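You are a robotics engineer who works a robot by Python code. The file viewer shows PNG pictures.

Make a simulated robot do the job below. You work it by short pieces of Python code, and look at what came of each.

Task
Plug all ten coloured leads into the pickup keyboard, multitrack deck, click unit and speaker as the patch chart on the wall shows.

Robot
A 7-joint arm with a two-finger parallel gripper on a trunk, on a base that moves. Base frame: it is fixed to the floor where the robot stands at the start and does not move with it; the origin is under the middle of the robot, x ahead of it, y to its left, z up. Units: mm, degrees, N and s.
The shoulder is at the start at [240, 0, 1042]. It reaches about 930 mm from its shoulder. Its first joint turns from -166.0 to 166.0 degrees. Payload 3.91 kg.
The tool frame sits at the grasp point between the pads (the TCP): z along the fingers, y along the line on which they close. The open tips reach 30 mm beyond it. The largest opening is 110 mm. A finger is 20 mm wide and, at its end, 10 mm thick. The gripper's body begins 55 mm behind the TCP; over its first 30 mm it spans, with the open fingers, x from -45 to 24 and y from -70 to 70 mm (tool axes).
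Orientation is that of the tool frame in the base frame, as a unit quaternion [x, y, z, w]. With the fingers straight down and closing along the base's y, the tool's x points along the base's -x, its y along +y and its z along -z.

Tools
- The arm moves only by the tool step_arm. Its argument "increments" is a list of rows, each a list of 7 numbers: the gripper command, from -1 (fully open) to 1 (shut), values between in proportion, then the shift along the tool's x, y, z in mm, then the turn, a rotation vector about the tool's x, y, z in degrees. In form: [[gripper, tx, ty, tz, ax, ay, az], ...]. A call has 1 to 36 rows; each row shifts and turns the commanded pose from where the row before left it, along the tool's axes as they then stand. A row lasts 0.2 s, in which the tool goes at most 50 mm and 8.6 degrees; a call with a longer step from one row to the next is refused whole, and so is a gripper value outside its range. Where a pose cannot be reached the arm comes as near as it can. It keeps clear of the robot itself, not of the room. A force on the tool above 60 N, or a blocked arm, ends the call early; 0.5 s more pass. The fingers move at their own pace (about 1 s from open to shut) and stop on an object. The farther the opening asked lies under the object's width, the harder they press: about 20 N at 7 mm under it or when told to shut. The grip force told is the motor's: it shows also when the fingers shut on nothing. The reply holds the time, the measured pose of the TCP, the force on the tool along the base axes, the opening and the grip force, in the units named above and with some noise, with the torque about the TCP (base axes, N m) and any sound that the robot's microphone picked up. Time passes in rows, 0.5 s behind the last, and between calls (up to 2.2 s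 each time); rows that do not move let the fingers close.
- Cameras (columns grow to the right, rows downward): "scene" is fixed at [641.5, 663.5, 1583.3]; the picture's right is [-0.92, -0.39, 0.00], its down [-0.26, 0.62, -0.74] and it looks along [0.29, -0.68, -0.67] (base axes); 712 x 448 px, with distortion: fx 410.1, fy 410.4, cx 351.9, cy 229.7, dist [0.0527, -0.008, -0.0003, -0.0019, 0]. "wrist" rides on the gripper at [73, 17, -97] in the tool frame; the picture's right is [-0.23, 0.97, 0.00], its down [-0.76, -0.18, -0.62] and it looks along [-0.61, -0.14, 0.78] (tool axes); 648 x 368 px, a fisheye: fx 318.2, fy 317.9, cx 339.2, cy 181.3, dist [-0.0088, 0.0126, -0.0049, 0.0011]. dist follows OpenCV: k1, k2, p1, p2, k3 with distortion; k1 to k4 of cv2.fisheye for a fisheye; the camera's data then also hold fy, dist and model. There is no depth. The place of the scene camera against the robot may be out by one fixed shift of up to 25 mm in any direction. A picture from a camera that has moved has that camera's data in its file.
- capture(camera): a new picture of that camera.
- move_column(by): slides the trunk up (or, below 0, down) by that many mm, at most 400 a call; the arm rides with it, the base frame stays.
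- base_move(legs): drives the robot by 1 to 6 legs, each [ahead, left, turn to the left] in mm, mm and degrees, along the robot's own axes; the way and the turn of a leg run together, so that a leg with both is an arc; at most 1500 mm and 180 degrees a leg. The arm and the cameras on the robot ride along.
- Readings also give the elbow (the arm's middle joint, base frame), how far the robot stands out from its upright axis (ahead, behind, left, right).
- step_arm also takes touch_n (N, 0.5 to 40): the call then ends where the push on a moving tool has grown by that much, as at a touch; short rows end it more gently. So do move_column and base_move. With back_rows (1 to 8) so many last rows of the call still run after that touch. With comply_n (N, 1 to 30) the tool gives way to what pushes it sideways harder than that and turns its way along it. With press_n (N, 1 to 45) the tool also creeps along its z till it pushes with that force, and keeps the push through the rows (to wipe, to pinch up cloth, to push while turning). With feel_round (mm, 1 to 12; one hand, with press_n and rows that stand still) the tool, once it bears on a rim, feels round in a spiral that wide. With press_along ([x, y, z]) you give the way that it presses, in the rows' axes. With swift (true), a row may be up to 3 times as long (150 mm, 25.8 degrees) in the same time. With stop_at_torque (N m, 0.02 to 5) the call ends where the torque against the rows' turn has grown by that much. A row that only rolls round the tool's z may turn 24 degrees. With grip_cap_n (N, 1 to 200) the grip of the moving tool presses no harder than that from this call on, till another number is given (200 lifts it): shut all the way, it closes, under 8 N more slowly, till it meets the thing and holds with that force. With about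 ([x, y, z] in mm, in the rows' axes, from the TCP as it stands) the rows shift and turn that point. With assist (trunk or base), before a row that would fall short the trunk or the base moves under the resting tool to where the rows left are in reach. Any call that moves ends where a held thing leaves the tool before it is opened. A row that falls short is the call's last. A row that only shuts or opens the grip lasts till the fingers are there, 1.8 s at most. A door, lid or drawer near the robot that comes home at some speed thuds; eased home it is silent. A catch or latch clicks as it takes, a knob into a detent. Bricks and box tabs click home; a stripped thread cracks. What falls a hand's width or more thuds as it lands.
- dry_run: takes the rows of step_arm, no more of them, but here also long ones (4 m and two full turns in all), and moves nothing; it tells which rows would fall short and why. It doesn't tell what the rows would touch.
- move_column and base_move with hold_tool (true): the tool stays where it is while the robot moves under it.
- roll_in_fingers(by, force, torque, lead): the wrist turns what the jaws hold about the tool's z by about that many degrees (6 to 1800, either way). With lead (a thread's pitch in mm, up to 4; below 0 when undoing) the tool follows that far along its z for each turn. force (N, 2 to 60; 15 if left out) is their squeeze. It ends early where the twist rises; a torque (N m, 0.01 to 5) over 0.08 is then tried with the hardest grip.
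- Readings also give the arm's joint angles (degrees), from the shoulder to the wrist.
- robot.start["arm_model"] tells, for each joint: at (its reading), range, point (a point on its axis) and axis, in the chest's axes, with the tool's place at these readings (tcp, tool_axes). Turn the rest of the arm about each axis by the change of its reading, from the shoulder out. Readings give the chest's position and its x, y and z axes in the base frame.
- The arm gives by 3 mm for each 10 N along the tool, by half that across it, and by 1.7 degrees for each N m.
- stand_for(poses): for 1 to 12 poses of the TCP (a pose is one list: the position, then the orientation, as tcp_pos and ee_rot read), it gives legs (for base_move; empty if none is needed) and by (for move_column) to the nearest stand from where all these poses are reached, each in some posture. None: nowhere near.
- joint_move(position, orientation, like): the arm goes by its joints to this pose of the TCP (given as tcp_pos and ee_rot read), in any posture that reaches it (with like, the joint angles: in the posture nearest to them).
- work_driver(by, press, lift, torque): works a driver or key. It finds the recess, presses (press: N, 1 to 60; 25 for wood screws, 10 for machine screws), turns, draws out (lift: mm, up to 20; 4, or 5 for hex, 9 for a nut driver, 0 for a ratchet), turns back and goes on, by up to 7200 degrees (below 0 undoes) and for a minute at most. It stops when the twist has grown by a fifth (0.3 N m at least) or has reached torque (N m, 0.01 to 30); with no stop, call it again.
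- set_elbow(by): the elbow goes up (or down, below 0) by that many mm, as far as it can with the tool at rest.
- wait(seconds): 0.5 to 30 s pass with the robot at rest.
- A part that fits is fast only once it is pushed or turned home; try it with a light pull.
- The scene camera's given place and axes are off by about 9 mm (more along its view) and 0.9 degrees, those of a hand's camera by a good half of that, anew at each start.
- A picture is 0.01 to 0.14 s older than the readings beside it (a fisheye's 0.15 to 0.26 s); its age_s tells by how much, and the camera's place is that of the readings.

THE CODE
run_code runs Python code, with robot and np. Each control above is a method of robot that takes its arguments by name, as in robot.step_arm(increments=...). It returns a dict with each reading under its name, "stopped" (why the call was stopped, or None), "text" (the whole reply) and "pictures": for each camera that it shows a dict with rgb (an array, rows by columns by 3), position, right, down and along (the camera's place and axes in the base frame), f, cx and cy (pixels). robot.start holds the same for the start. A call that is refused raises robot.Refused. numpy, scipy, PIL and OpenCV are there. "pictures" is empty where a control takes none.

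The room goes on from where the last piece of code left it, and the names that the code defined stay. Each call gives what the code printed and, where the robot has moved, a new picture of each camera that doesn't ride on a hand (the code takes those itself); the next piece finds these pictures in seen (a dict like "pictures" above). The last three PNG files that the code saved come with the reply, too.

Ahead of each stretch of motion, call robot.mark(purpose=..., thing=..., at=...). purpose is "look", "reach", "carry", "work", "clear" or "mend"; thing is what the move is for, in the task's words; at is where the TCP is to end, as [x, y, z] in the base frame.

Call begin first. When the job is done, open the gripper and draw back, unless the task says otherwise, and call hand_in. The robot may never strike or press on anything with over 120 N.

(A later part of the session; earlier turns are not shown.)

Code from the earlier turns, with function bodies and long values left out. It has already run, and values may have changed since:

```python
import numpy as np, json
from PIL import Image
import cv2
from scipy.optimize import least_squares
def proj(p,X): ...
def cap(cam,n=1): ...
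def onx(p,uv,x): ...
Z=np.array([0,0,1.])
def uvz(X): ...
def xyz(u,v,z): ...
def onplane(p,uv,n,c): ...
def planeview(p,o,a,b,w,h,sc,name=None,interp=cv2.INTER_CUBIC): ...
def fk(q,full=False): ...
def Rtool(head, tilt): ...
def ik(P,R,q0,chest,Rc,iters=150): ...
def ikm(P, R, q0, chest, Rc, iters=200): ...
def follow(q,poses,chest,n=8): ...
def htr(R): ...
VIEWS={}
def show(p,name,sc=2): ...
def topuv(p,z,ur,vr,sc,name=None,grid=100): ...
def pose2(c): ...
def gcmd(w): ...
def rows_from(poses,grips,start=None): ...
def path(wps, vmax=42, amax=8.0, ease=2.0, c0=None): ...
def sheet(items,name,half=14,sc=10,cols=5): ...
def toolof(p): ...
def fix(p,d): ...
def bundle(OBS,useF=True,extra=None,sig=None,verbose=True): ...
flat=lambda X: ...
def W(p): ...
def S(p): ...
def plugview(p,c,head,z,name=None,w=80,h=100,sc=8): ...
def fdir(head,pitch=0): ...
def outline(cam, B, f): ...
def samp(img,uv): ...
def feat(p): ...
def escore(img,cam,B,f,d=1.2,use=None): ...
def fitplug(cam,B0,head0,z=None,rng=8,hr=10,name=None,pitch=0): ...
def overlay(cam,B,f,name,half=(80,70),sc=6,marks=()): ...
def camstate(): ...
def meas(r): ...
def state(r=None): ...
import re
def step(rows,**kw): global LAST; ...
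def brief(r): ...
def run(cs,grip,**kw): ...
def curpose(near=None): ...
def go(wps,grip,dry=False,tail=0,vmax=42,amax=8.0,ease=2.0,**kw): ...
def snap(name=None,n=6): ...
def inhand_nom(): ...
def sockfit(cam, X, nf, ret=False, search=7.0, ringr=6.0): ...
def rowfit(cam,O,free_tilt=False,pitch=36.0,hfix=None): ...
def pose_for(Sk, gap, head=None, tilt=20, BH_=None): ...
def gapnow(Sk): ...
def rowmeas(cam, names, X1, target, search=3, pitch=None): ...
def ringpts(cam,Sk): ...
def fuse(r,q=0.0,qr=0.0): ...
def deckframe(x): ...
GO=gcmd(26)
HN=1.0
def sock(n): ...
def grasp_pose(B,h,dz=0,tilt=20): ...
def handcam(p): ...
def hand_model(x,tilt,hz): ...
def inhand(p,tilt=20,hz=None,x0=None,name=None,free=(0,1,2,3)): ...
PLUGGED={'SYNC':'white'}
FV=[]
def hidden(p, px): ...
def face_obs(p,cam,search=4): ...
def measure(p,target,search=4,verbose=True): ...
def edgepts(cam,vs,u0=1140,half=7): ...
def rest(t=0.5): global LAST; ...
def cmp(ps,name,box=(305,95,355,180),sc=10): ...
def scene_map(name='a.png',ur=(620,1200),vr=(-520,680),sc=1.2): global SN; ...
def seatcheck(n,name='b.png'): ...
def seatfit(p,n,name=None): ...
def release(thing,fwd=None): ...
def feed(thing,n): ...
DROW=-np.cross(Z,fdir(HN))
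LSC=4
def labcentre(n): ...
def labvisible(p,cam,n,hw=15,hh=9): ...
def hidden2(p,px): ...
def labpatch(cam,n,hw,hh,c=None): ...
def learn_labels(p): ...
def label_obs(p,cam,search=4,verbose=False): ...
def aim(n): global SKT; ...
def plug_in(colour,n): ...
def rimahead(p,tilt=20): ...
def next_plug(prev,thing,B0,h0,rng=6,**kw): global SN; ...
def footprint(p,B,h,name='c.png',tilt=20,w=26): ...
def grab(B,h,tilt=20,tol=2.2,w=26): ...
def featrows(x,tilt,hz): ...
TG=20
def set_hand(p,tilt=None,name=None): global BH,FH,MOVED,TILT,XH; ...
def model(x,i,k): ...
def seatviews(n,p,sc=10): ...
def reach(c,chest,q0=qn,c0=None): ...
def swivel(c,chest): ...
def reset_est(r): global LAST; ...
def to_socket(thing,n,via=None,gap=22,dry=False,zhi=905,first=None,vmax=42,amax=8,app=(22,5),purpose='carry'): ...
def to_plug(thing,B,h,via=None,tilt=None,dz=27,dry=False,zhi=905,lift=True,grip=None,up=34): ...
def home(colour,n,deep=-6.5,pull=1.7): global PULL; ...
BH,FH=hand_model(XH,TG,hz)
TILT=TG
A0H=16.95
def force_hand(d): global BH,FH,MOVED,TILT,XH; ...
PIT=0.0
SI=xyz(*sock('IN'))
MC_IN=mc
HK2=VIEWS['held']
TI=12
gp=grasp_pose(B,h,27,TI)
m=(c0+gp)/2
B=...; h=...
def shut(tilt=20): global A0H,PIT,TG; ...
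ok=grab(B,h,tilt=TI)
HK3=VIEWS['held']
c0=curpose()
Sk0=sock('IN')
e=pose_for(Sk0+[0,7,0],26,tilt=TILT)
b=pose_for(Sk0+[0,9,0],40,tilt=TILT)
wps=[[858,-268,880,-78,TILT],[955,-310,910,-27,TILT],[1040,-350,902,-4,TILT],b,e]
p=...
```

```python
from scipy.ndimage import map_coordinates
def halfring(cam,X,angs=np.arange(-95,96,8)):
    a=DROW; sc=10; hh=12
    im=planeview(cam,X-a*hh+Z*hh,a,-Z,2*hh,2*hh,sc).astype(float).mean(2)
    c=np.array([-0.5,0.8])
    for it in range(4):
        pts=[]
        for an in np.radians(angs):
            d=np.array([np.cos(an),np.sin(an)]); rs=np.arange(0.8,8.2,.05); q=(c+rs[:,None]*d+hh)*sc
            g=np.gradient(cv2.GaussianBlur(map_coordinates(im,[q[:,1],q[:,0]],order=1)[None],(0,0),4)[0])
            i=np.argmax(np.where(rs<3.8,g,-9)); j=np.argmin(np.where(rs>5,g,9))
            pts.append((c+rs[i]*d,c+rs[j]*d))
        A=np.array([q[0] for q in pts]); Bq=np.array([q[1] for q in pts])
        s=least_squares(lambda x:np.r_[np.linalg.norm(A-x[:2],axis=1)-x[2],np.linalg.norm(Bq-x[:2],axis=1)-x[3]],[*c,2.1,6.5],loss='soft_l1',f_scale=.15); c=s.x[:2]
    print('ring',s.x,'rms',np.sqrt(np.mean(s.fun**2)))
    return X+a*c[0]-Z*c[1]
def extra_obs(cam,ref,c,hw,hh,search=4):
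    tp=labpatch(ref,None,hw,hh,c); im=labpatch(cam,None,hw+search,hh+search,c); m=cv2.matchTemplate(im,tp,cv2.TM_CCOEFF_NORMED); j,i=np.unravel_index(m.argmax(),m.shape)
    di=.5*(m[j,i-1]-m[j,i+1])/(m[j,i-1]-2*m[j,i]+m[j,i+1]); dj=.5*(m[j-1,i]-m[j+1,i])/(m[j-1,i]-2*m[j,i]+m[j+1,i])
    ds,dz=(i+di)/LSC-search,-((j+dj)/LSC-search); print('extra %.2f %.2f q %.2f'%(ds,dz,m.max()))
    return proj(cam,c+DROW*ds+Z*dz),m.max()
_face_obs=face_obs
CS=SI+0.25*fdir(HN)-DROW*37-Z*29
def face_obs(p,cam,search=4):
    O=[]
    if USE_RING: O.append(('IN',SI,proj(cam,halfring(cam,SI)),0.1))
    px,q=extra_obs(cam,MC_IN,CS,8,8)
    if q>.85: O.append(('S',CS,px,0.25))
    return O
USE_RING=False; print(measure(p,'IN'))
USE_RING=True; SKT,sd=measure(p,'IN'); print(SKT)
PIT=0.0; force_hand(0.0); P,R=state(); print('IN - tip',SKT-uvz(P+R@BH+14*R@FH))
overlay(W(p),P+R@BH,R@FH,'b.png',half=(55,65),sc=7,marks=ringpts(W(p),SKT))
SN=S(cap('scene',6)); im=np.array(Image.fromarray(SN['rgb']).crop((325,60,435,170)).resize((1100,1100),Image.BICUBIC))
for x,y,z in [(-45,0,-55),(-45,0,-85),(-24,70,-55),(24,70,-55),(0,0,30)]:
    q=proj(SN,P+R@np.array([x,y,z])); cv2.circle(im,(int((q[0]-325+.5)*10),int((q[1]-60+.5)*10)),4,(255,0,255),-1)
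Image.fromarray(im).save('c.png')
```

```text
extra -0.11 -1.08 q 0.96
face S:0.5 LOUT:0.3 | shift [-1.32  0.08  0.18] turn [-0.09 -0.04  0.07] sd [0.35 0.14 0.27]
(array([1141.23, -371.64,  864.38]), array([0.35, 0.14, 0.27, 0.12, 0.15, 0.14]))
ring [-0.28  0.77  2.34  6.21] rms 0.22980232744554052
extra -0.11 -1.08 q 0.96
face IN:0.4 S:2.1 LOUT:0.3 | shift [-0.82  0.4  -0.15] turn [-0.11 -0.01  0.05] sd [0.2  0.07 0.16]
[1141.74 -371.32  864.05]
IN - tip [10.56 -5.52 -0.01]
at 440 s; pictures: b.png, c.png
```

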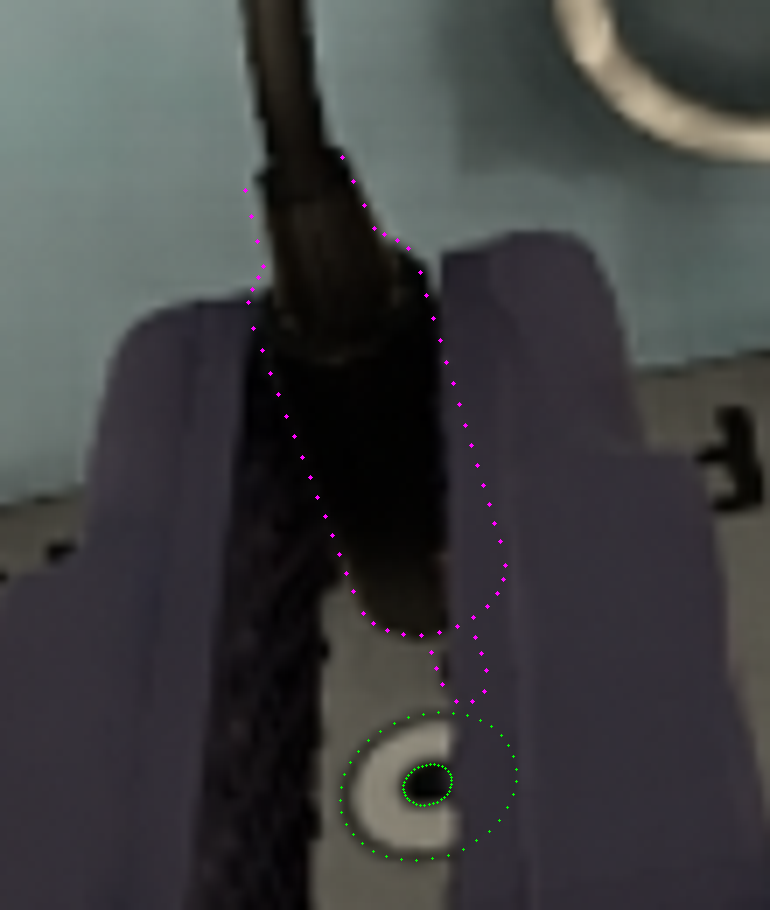

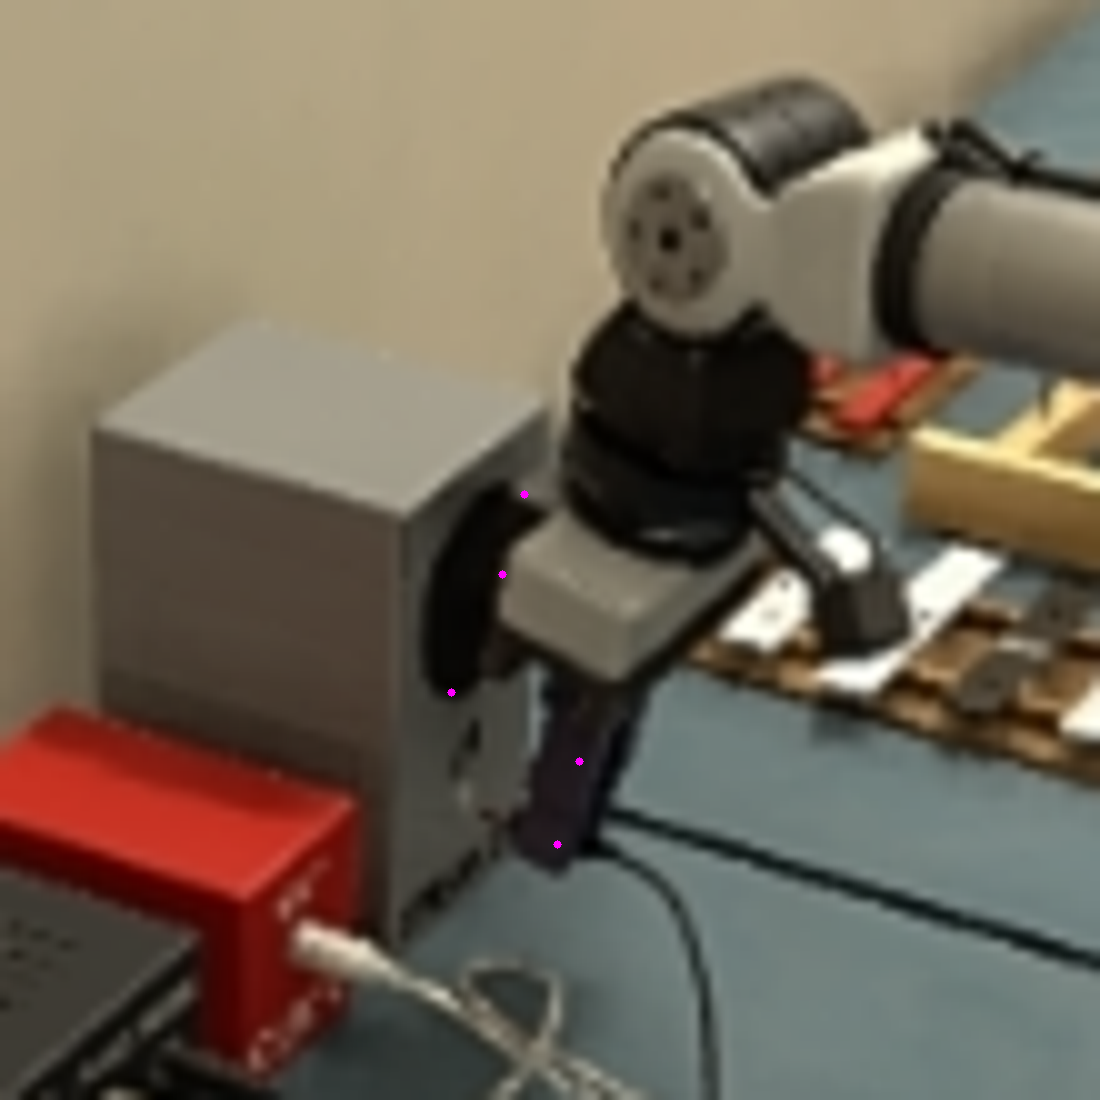

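```python
SKT=np.array([1141.65,-371.35,864.1])
def qpose(gap,tilt,dv=0):
    e=max(0,14-gap); k=14-e/2
    return pose_for(SKT+[0,dv,0],gap-k,tilt=tilt,BH_=BH+k*FH)
def bumpclear(c):
    P,R=pose2(c); return (xyz(*SKT)-(P+R@np.array([-45,0,-55.])))@fdir(HN)
cs=[qpose(23,12,3.6),qpose(21,12,1.4),qpose(19,12.1,0.2),qpose(17,12.2),qpose(15.3,12.5),qpose(13.8,12.9),qpose(12.3,13.6),qpose(10.7,14.6),qpose(9,15.6)]
print([round(bumpclear(c),1) for c in cs])
robot.mark(purpose='work',thing='black lead into IN',at=list(pose2(pose_for(SKT,0,tilt=23))[0]))
r=run(cs+[cs[-1]]*2,1,touch_n=6.0)
print('gap',gapnow(SKT))
p=snap('in1'); show(p,'a.png'); USE_RING=False; Sk,sd=measure(p,'IN'); P,R=state(); print(Sk-uvz(P+R@BH))
overlay(W(p),P+R@BH,R@FH,'b.png',half=(55,65),sc=7,marks=ringpts(W(p),SKT)); cmp([VIEWS['atIN'],p],'c.png',box=(305,95,365,215),sc=8)
```

```text
[np.float64(12.2), np.float64(10.2), np.float64(8.4), np.float64(6.6), np.float64(5.3), np.float64(4.5), np.float64(4.1), np.float64(4.0), np.float64(3.9)]
t442.8 F [1117.18 -371.4   859.22] head 1.01 tilt 15.57 roll 0.03 inn [-0.3  0.3 -0.2] f [-1.8 -1.   0.3] w 10.8 gf 20.1 q [ 57.  86. -94.  43.  95. -69. -15.] 
   > mean force: [-1.99, 0.29, -0.43]
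gap 9.094304211278132
extra 0.19 0.54 q 0.96
face S:0.7 LOUT:0.3 | shift [ 0.41 -0.03  0.13] turn [-0.12 -0.06  0.08] sd [0.33 0.14 0.26]
[10.41 -0.36  1.05]
at 443 s; pictures: scene, a.png, b.png, c.png
```

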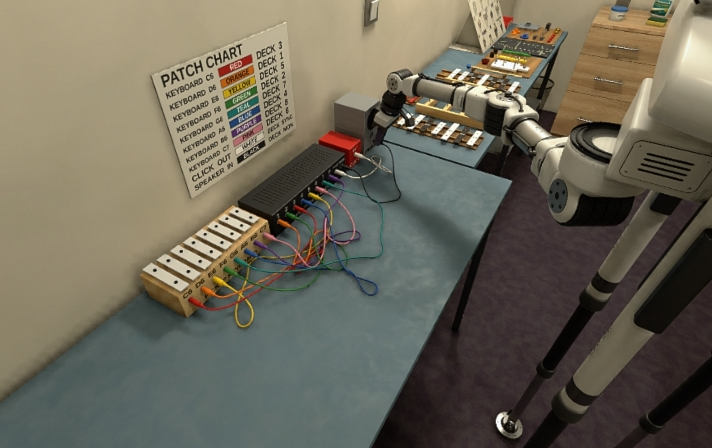

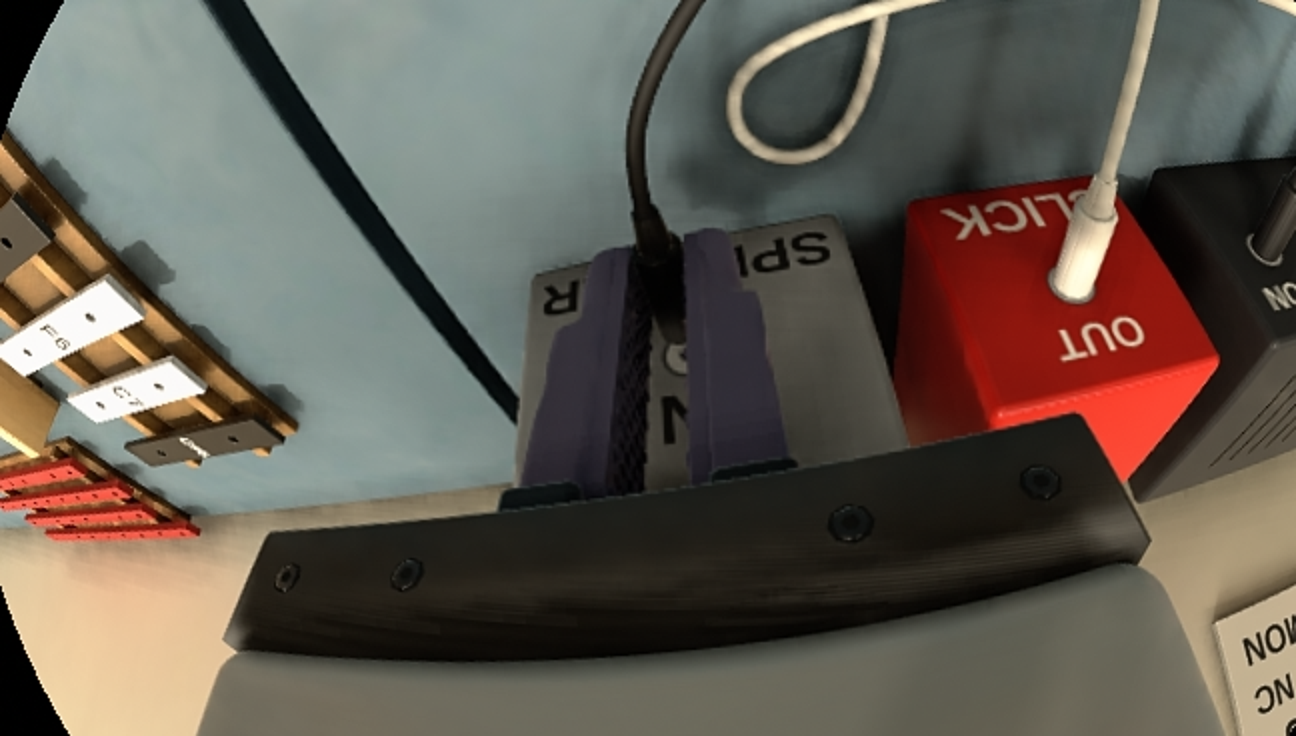

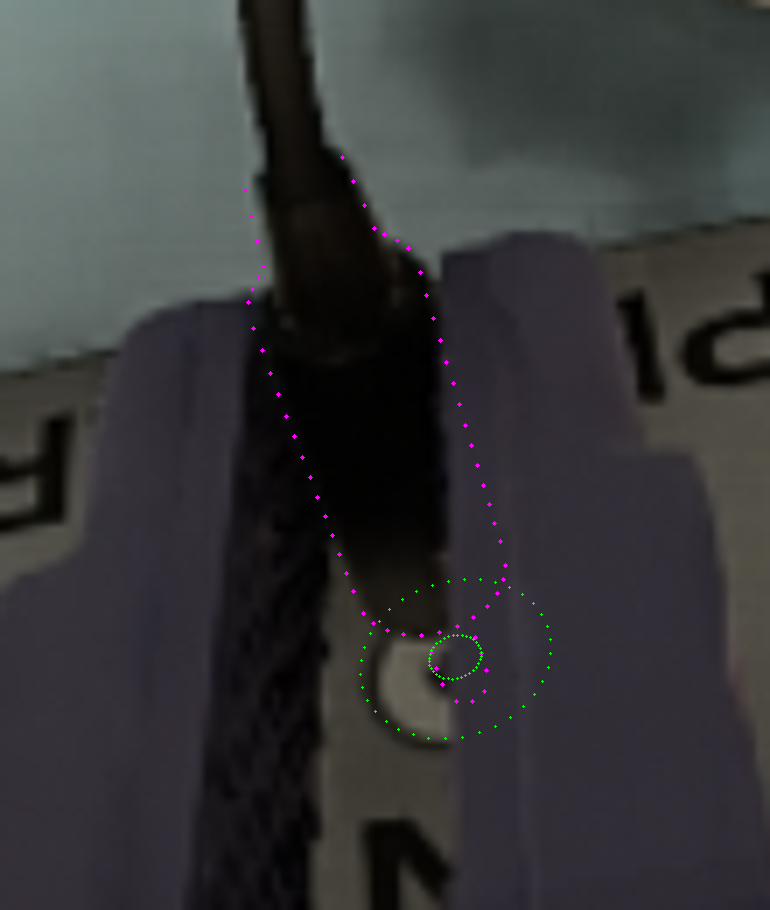

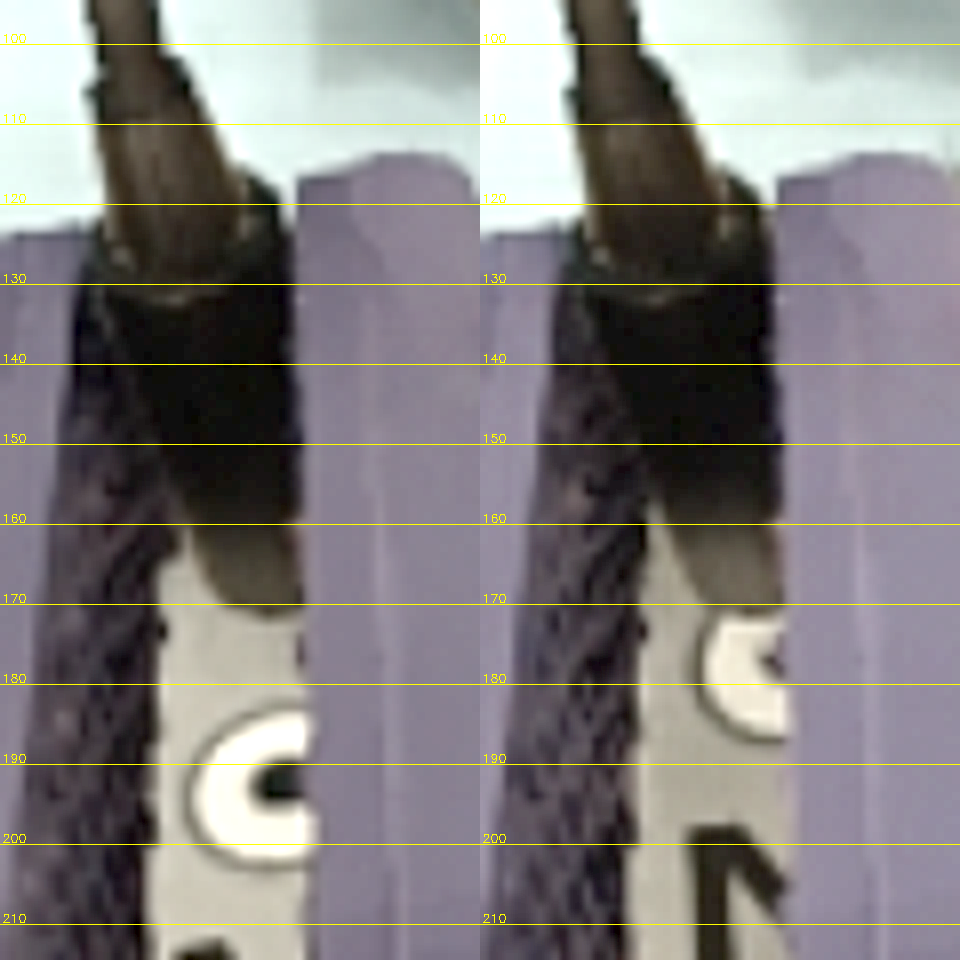

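```python
LG=15.6; G=BH-LG*FH
def gpose(gap,tilt,dz=0): return pose_for(SKT+[0,0,dz],gap+LG,tilt=tilt,BH_=G)
P,R=state(); print('G off axis',uvz(P+R@G)-SKT)
cs=[gpose(8.6,16.1,-1.6),gpose(8.0,17.2,-1.3),gpose(7.3,18.6,-0.9),gpose(6.6,20,-0.6),gpose(6.0,21.4,-0.3),gpose(5.5,22.5,-0.1)]
print([round(bumpclear(c),1) for c in cs])
r=run(cs+[cs[-1]]*3,1,touch_n=10.0,grip_cap_n=9.0); print(r['torque'])
p=snap('in2'); show(p,'a.png'); Sk,sd=measure(p,'IN'); P,R=state()
th=np.radians(curpose()[4]); FH=np.array([-np.cos(th),0,np.sin(th)]); BH=G+LG*FH; print(Sk-uvz(P+R@BH))
overlay(W(p),P+R@BH,R@FH,'b.png',half=(55,65),sc=7,marks=ringpts(W(p),Sk)); cmp([VIEWS['in1'],p],'c.png',box=(305,95,365,215),sc=8)
```

```text
G off axis [-24.66  -0.31  -1.79]
[np.float64(4.3), np.float64(5.5), np.float64(7.0), np.float64(8.6), np.float64(10.2), np.float64(11.5)]
t444.8 F [1120.95 -371.47  860.82] head 1.01 tilt 22.49 roll 0.02 inn [-0.8 -0.1 -0.7] f [-2.5  0.6 -3.2] w 11.2 gf 9.1 q [ 63.  85. -93.  52.  93. -63. -13.] 
   > mean force: [-2.17, 1.77, -3.36]
[0.07, 0.16, -0.01]
extra 0.14 1.75 q 0.96
face S:0.9 LOUT:0.4 | shift [0.97 0.13 0.94] turn [-0.16 -0.07  0.09] sd [0.35 0.14 0.25]
[ 7.54 -0.14  1.29]
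at 445 s; pictures: scene, a.png, b.png, c.png
```

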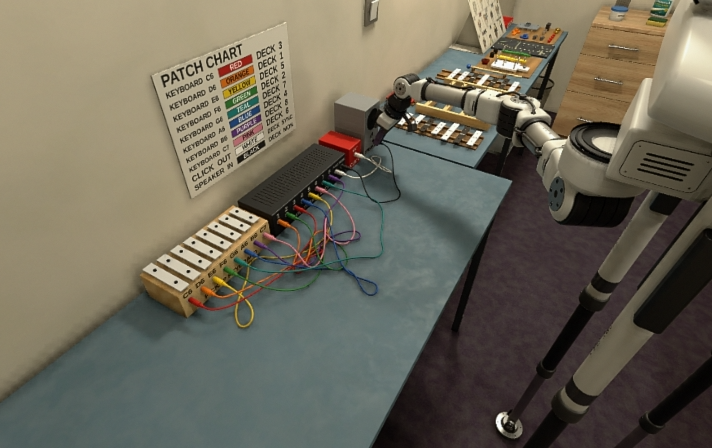

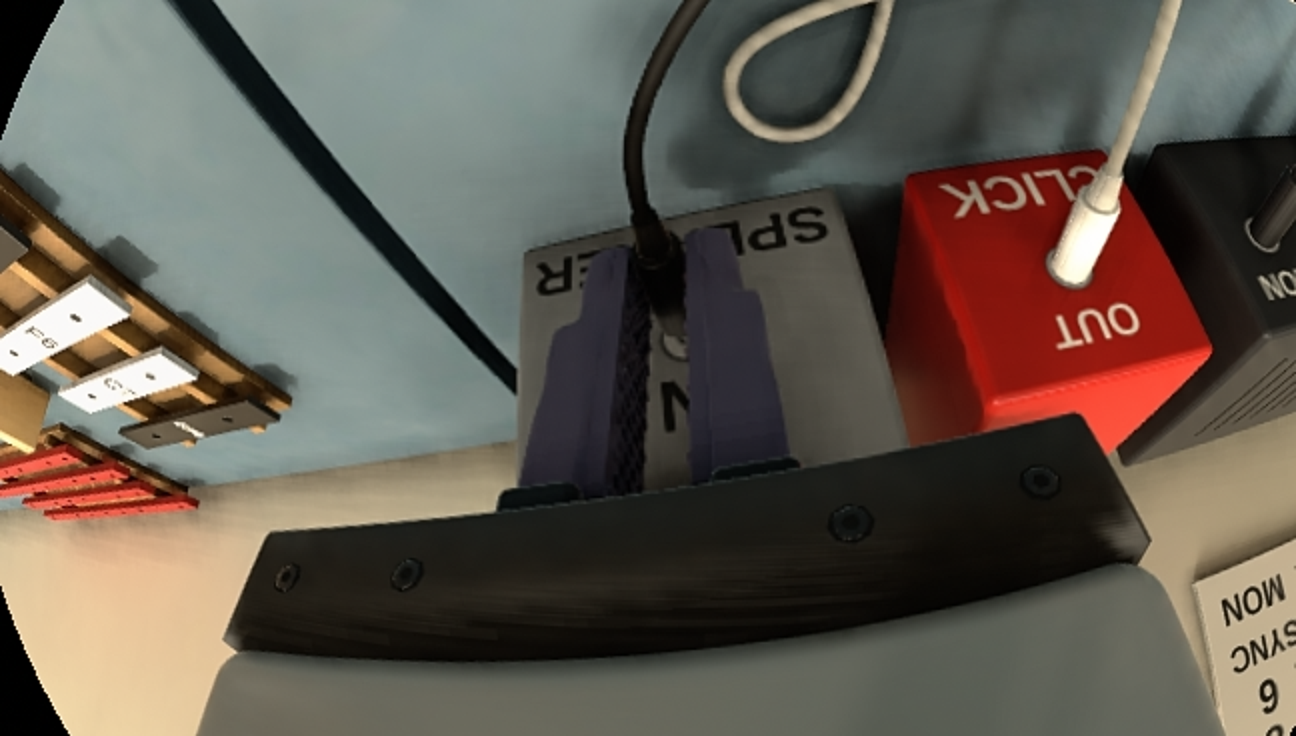

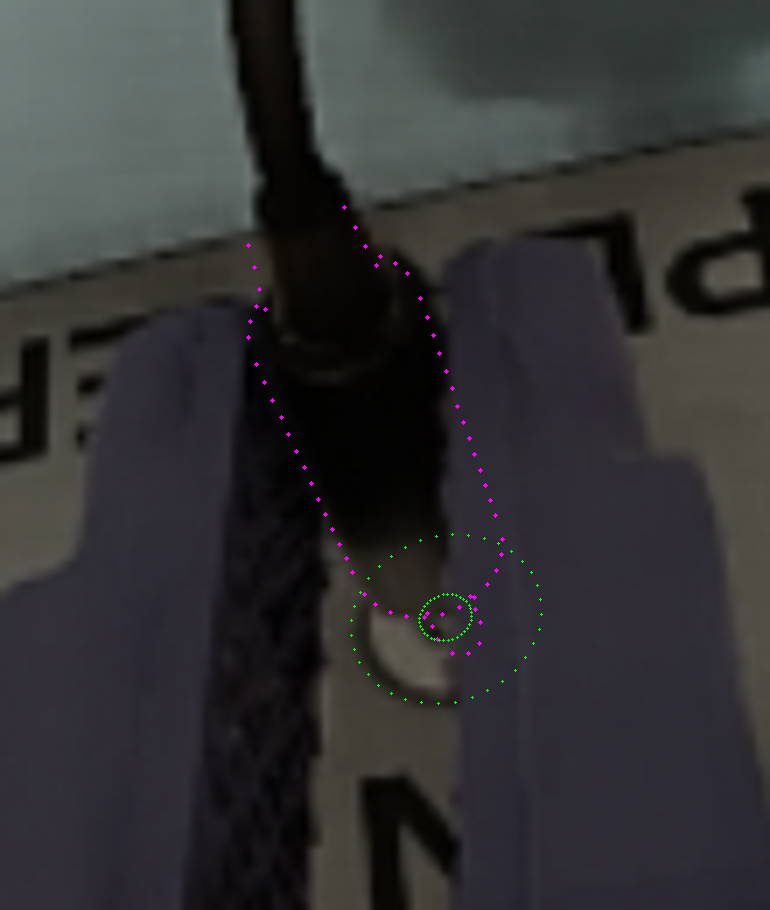

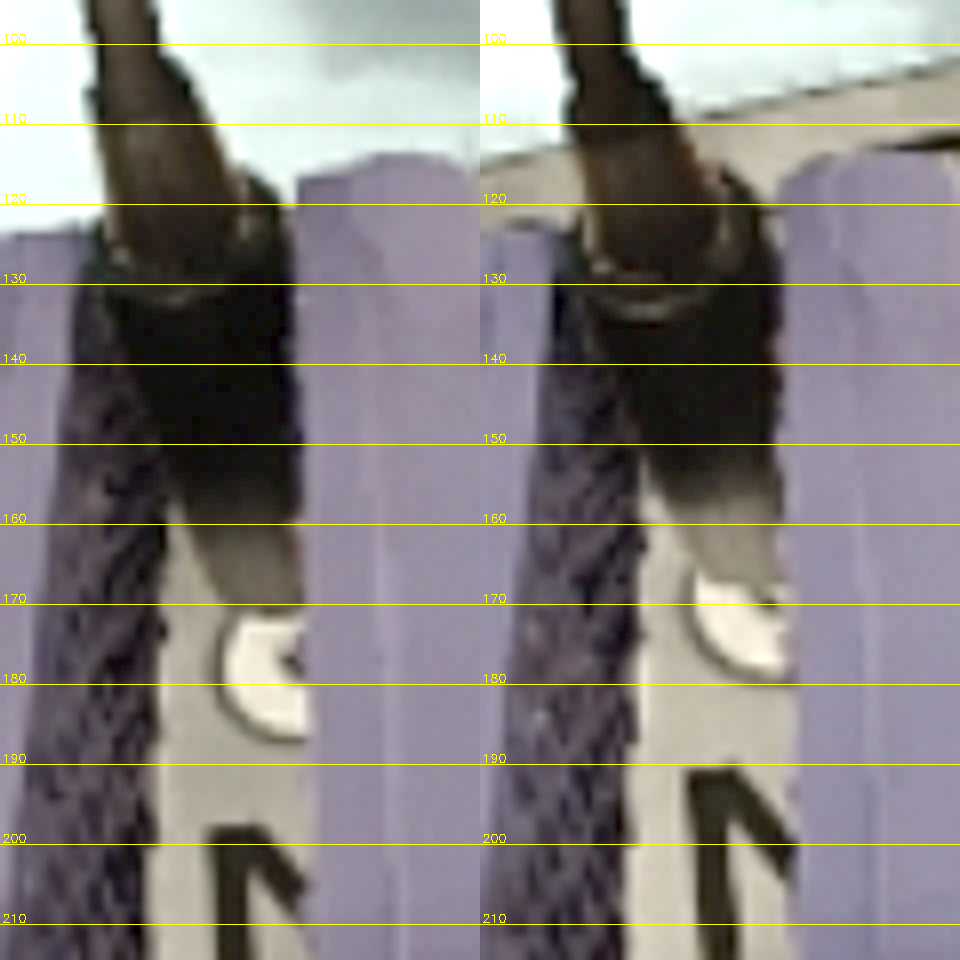

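```python
TILT=22.5; SKT=SKT+[1.7,0.3,0.6]; print(gapnow(SKT))
r=run([pose_for(SKT,gp,tilt=TILT) for gp in (6.2,5.0,3.8)],1,touch_n=10.0); print(r['torque'])
if not r['stopped']:
    gs=[3.0,.9,-1.2,-3.2,-5,-6.5,-6.5,-6.5,-3.5,-.7,1.2,1.2,1.2]
    print([round(bumpclear(pose_for(SKT,max(g,0),tilt=TILT)),1) for g in gs[:3]])
    r=run([pose_for(SKT,gp,tilt=TILT) for gp in gs],1,touch_n=20.0,grip_cap_n=200); print(r['torque'])
p=snap('in3'); show(p,'a.png'); Sk,sd=measure(p,'IN'); P,R=state(); print(Sk-uvz(P+R@BH))
overlay(W(p),P+R@BH,R@FH,'b.png',half=(55,65),sc=7,marks=ringpts(W(p),Sk)); cmp([VIEWS['in2'],p],'c.png',box=(305,95,365,215),sc=8)
```

```text
7.369856921226701
t445.8 F [1124.52 -371.24  861.56] head 1.00 tilt 22.49 roll 0.01 inn [ 0.2 -1.1 -0.9] f [-6.4 -0.  -1.7] w 11.1 gf 9.1 q [ 62.  85. -93.  52.  93. -63. -13.] 
[0.04, 0.26, -0.01]
[np.float64(9.0), np.float64(6.9), np.float64(6.0)]
t448.6 F [1127.01 -370.92  861.59] head 0.98 tilt 22.51 roll -0.02 inn [-0.6  0.9 -0.4] f [ 1.5 -1.8 -1.8] w 10.9 gf 20.0 q [ 61.  85. -92.  50.  92. -63. -13.] 
   > mean force: [0.98, -1.9, -1.26]
   > heard: snap
[-0.08, 0.1, -0.06]
extra -0.68 -0.60 q 0.96
face S:0.1 LOUT:0.1 | shift [-1.39  0.51  0.6 ] turn [-0.01 -0.01  0.02] sd [0.32 0.14 0.23]
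[-0.88 -0.3   0.17]
at 449 s; pictures: scene, a.png, b.png, c.png
```

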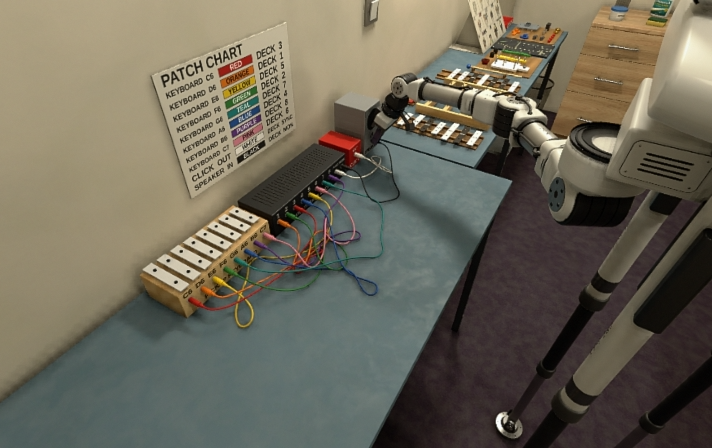

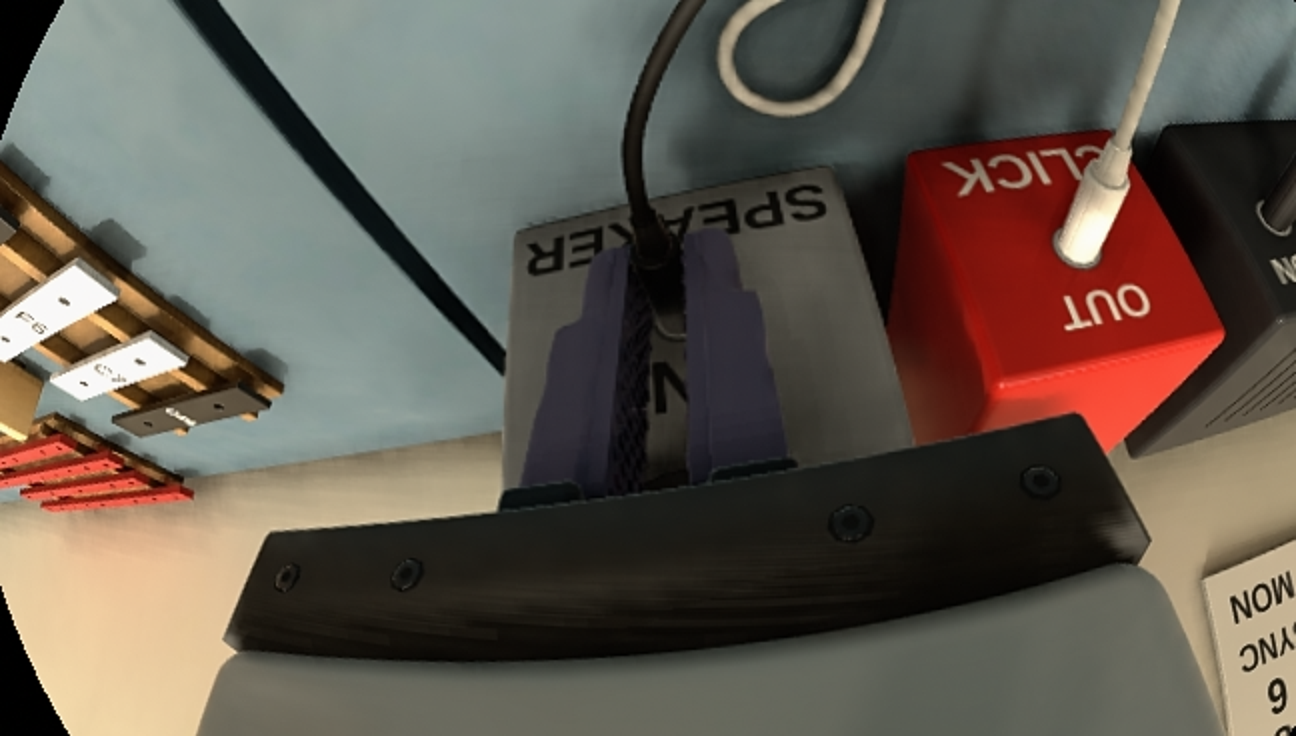

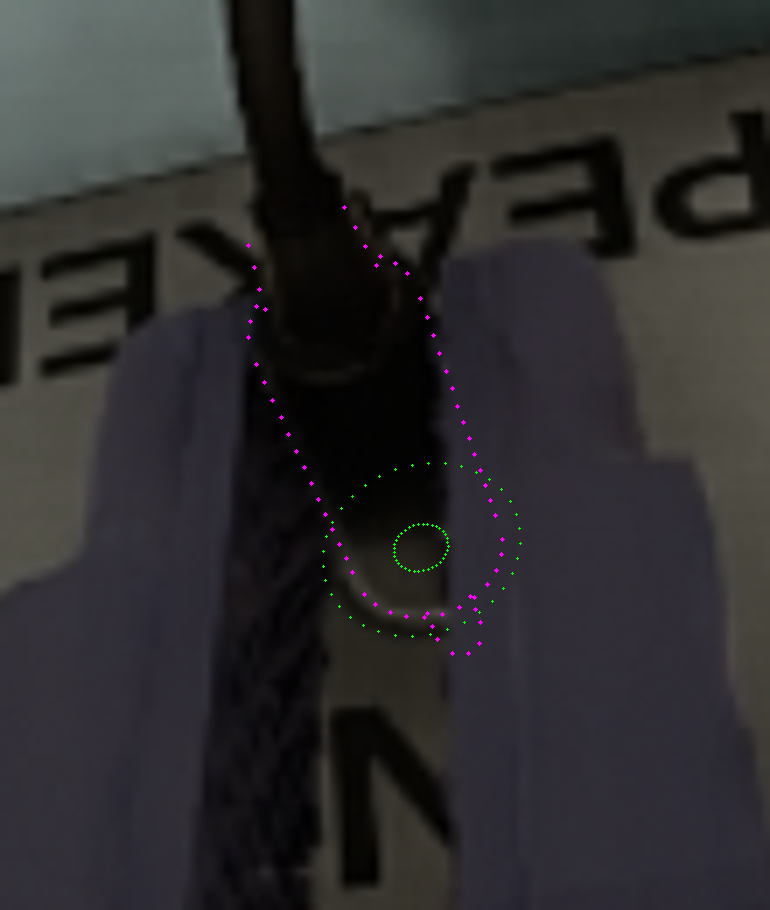

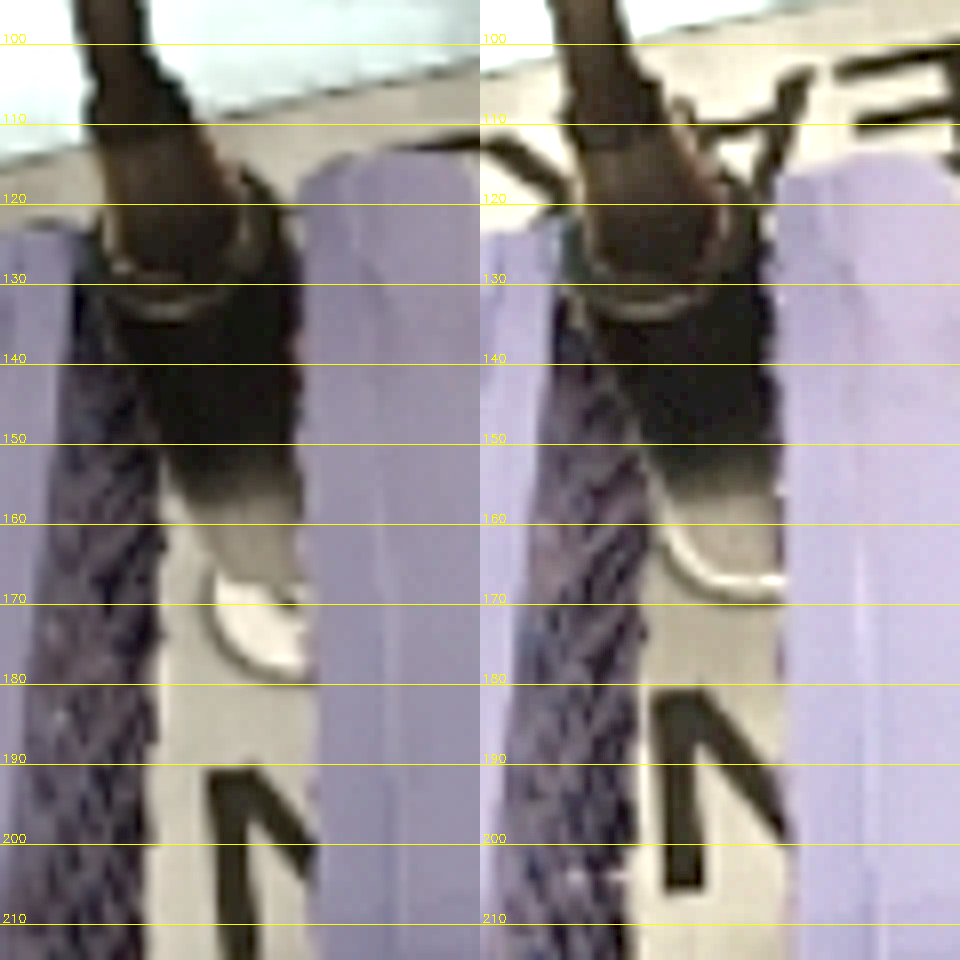

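```python
r=run([pose_for(SKT,2.7,tilt=TILT)]*4,1)
m=re.search(r'mean force: \[(.*?)\]',r['text']); f=uvz(np.array([float(x) for x in m.group(1).split(',')])) if m else uvz(np.array(r['wrist_force'])); PULL=f[0]; print(f)
p=snap('in4'); Sk,sd=measure(p,'IN'); P,R=state(); print(Sk-uvz(P+R@BH))
cmp([VIEWS['in3'],p],'c.png',box=(305,95,365,215),sc=8)
```

```text
t449.5 F [1125.55 -371.09  861.62] head 1.00 tilt 22.51 roll -0.00 inn [-0.7  0.3 -0.4] f [ 5.5 -1.4 -0.9] w 10.8 gf 19.8 q [ 62.  84. -92.  51.  92. -62. -13.] 
   > mean force: [4.73, -2.19, -1.0]
[ 5.   -1.47 -1.  ]
extra -0.69 -1.86 q 0.96
face S:0.2 LOUT:0.1 | shift [-2.81  0.29  0.58] turn [ 0.03  0.01 -0.  ] sd [0.32 0.14 0.23]
[-0.84 -0.36  0.11]
at 450 s; pictures: scene, c.png
```

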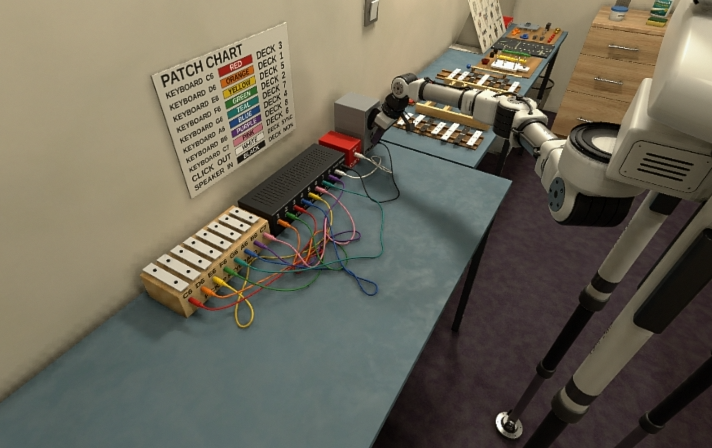

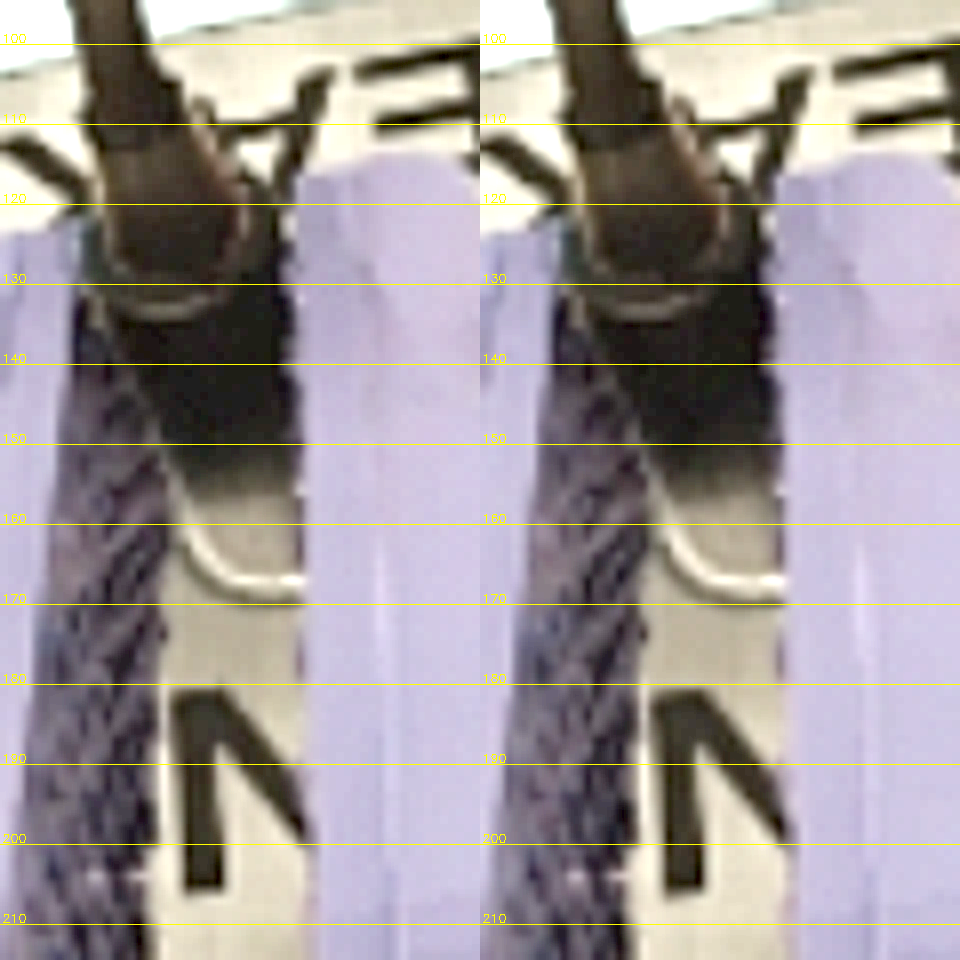

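```python
PLUGGED['IN']='black'
c0=curpose(); fin=np.array([1010,-30,980,1,34.])
wps=[c0+[-12,0,32,0,0],[1060,-320,945,1,26],fin]
if go(wps,GO,dry=True):
    release('black lead')
    robot.mark(purpose='clear',thing='black lead',at=list(pose2(fin)[0]))
    r=go(wps,lambda i,n: GO if i<5 else -1,tail=4)
    p=snap('final'); show(p,'a.png'); scene_map('b.png')
```

```text
13 rows; dry: every row is in reach
t450.4 F [1127.49 -370.77  861.65] head 0.97 tilt 22.57 roll 0.10 inn [-0.4  1.1  0. ] f [-0.1 -0.  -0.1] w 25.7 gf 0.0 q [ 61.  84. -92.  50.  92. -63. -13.] 
t453.9 F [1009.23  -30.97  978.92] head 1.02 tilt 34.01 roll 0.09 inn [-1.3 -1.7 -1.8] f [-0.   0.7  0.9] w 109.9 gf 0.1 q [ 72.  99. -91. 125.  68. -64.  61.] 
   > mean force: [-0.07, 0.2, 0.32]
at 454 s; pictures: scene, a.png, b.png
```

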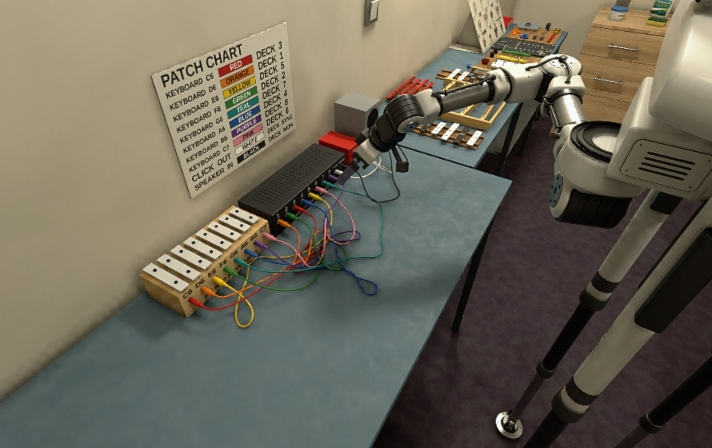

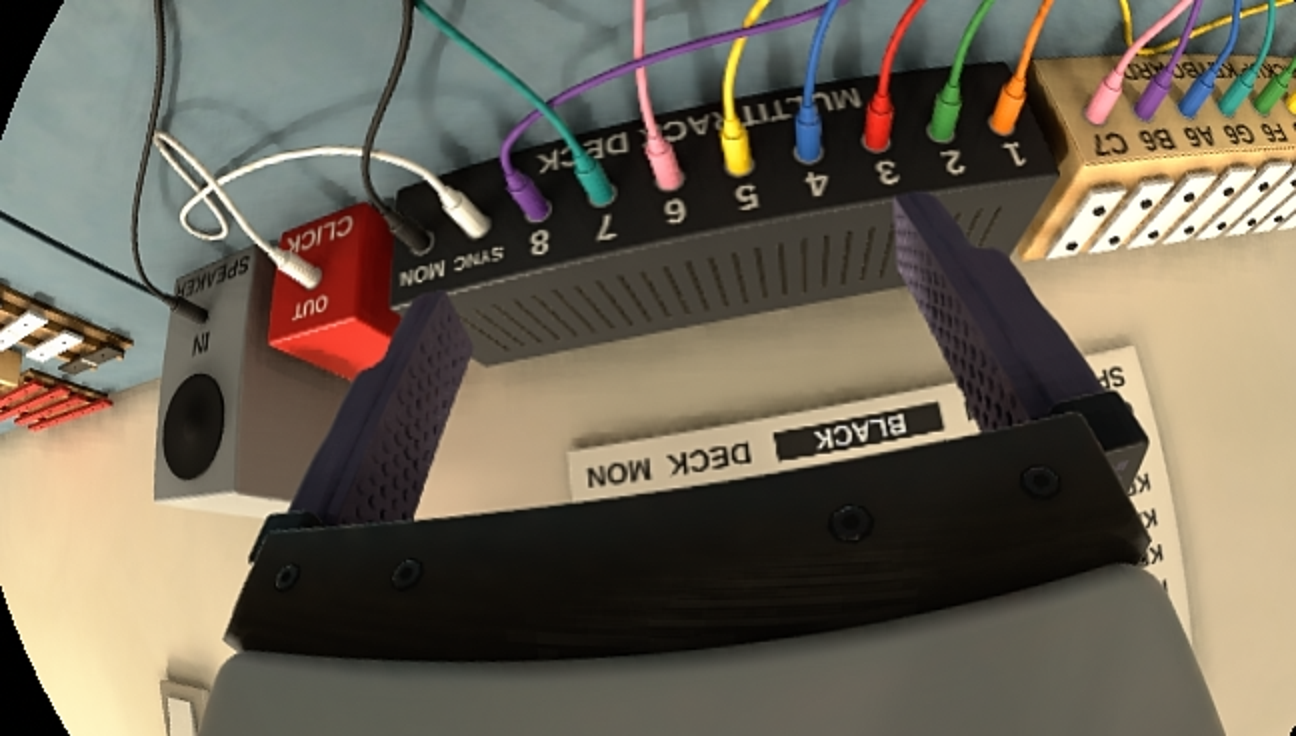

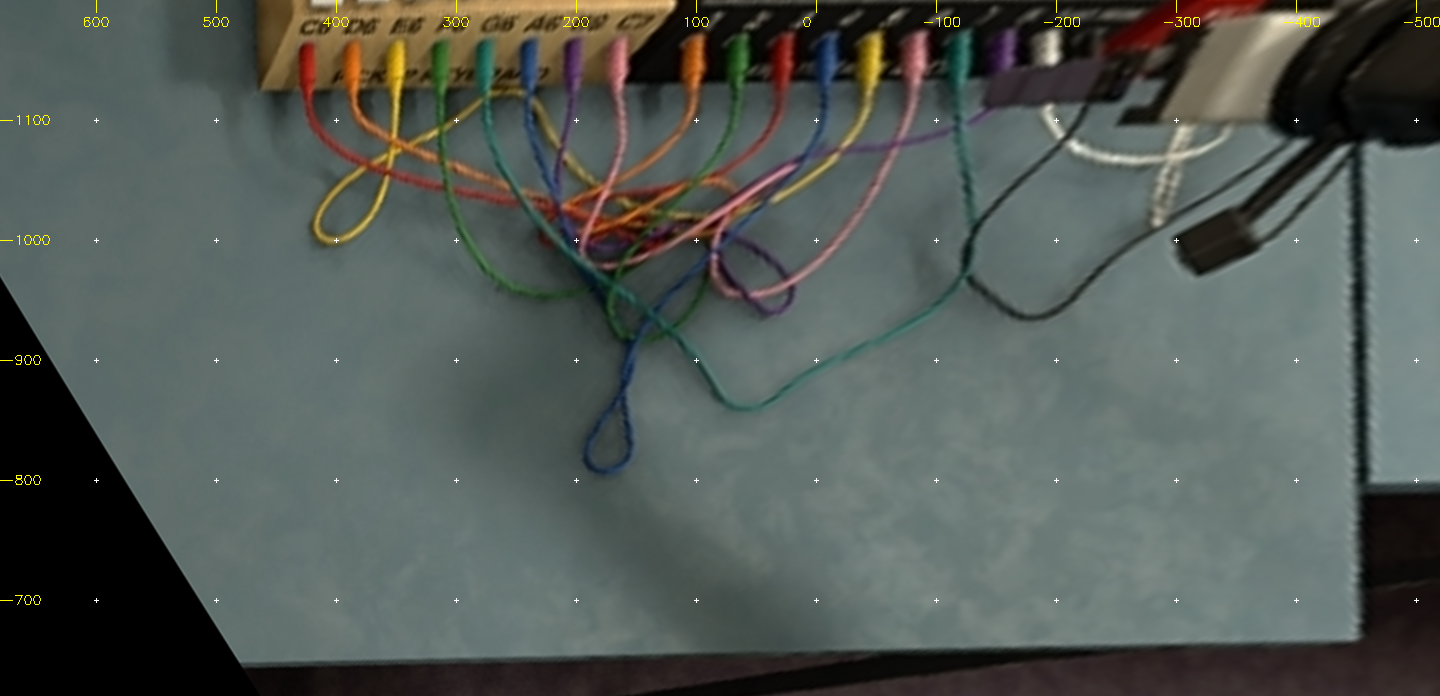

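```python
face_obs=_face_obs
p=snap('final',n=10); Sk,sd=measure(p,'d5')
names=['d1','d2','d3','d4','d5','d6','d7','d8','SYNC','MON','OUT','IN']
row1=np.hstack([seatviews(n,p,sc=7) for n in names])
pk=FV[-2] if 'mapcam' in FV[-2] else None
ks=['C6','D6','E6','F6','G6','A6','B6','C7']
pv=[q for q in FV if 'G6' not in q['plugged'] and 'd7' in q['plugged']][-1]
row2=np.hstack([seatviews(n,pv,sc=7) for n in ['C6','D6','E6','F6','B6','C7']]+[seatviews(n,p,sc=7) for n in ['F6','G6','A6','B6','C7','d1']])
Image.fromarray(np.vstack([row1,row2])).save('a.png')
SN=S(cap('scene',8))
Image.fromarray(SN['rgb']).crop((135,15,400,340)).resize((1060,1300),Image.BICUBIC).save('b.png')
topuv(SN,864,(1060,1170),(-220,480),2.6,'c.png')
print(PLUGGED)
```

```text
Traceback (most recent call last):
  File "code140", line 2, in <module>
    p=snap('final',n=10); Sk,sd=measure(p,'d5')
                                ~~~~~~~^^^^^^^^
  File "code33", line 35, in measure
    sol=least_squares(f,np.zeros(6),loss='soft_l1',f_scale=2); e=np.linalg.norm(sol.fun[:-6].reshape(-1,2),axis=1)
  File "code33", line 34, in <lambda>
    f=lambda x:np.r_[((proj(cam,tf(x,X))-U)/sg).ravel(),x[:3]/2.0,x[3:]/0.15]
                                ~~^^^^^
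  File "code33", line 31, in tf
    def tf(x,X): return S0_+x[:3]+Rot.from_rotvec(np.radians(x[3:])).apply(X-S0_)
                                                                           ~^~~~
ValueError: operands could not be broadcast together with shapes (0,) (3,)
at 454 s; pictures: none, as the robot has not moved
```

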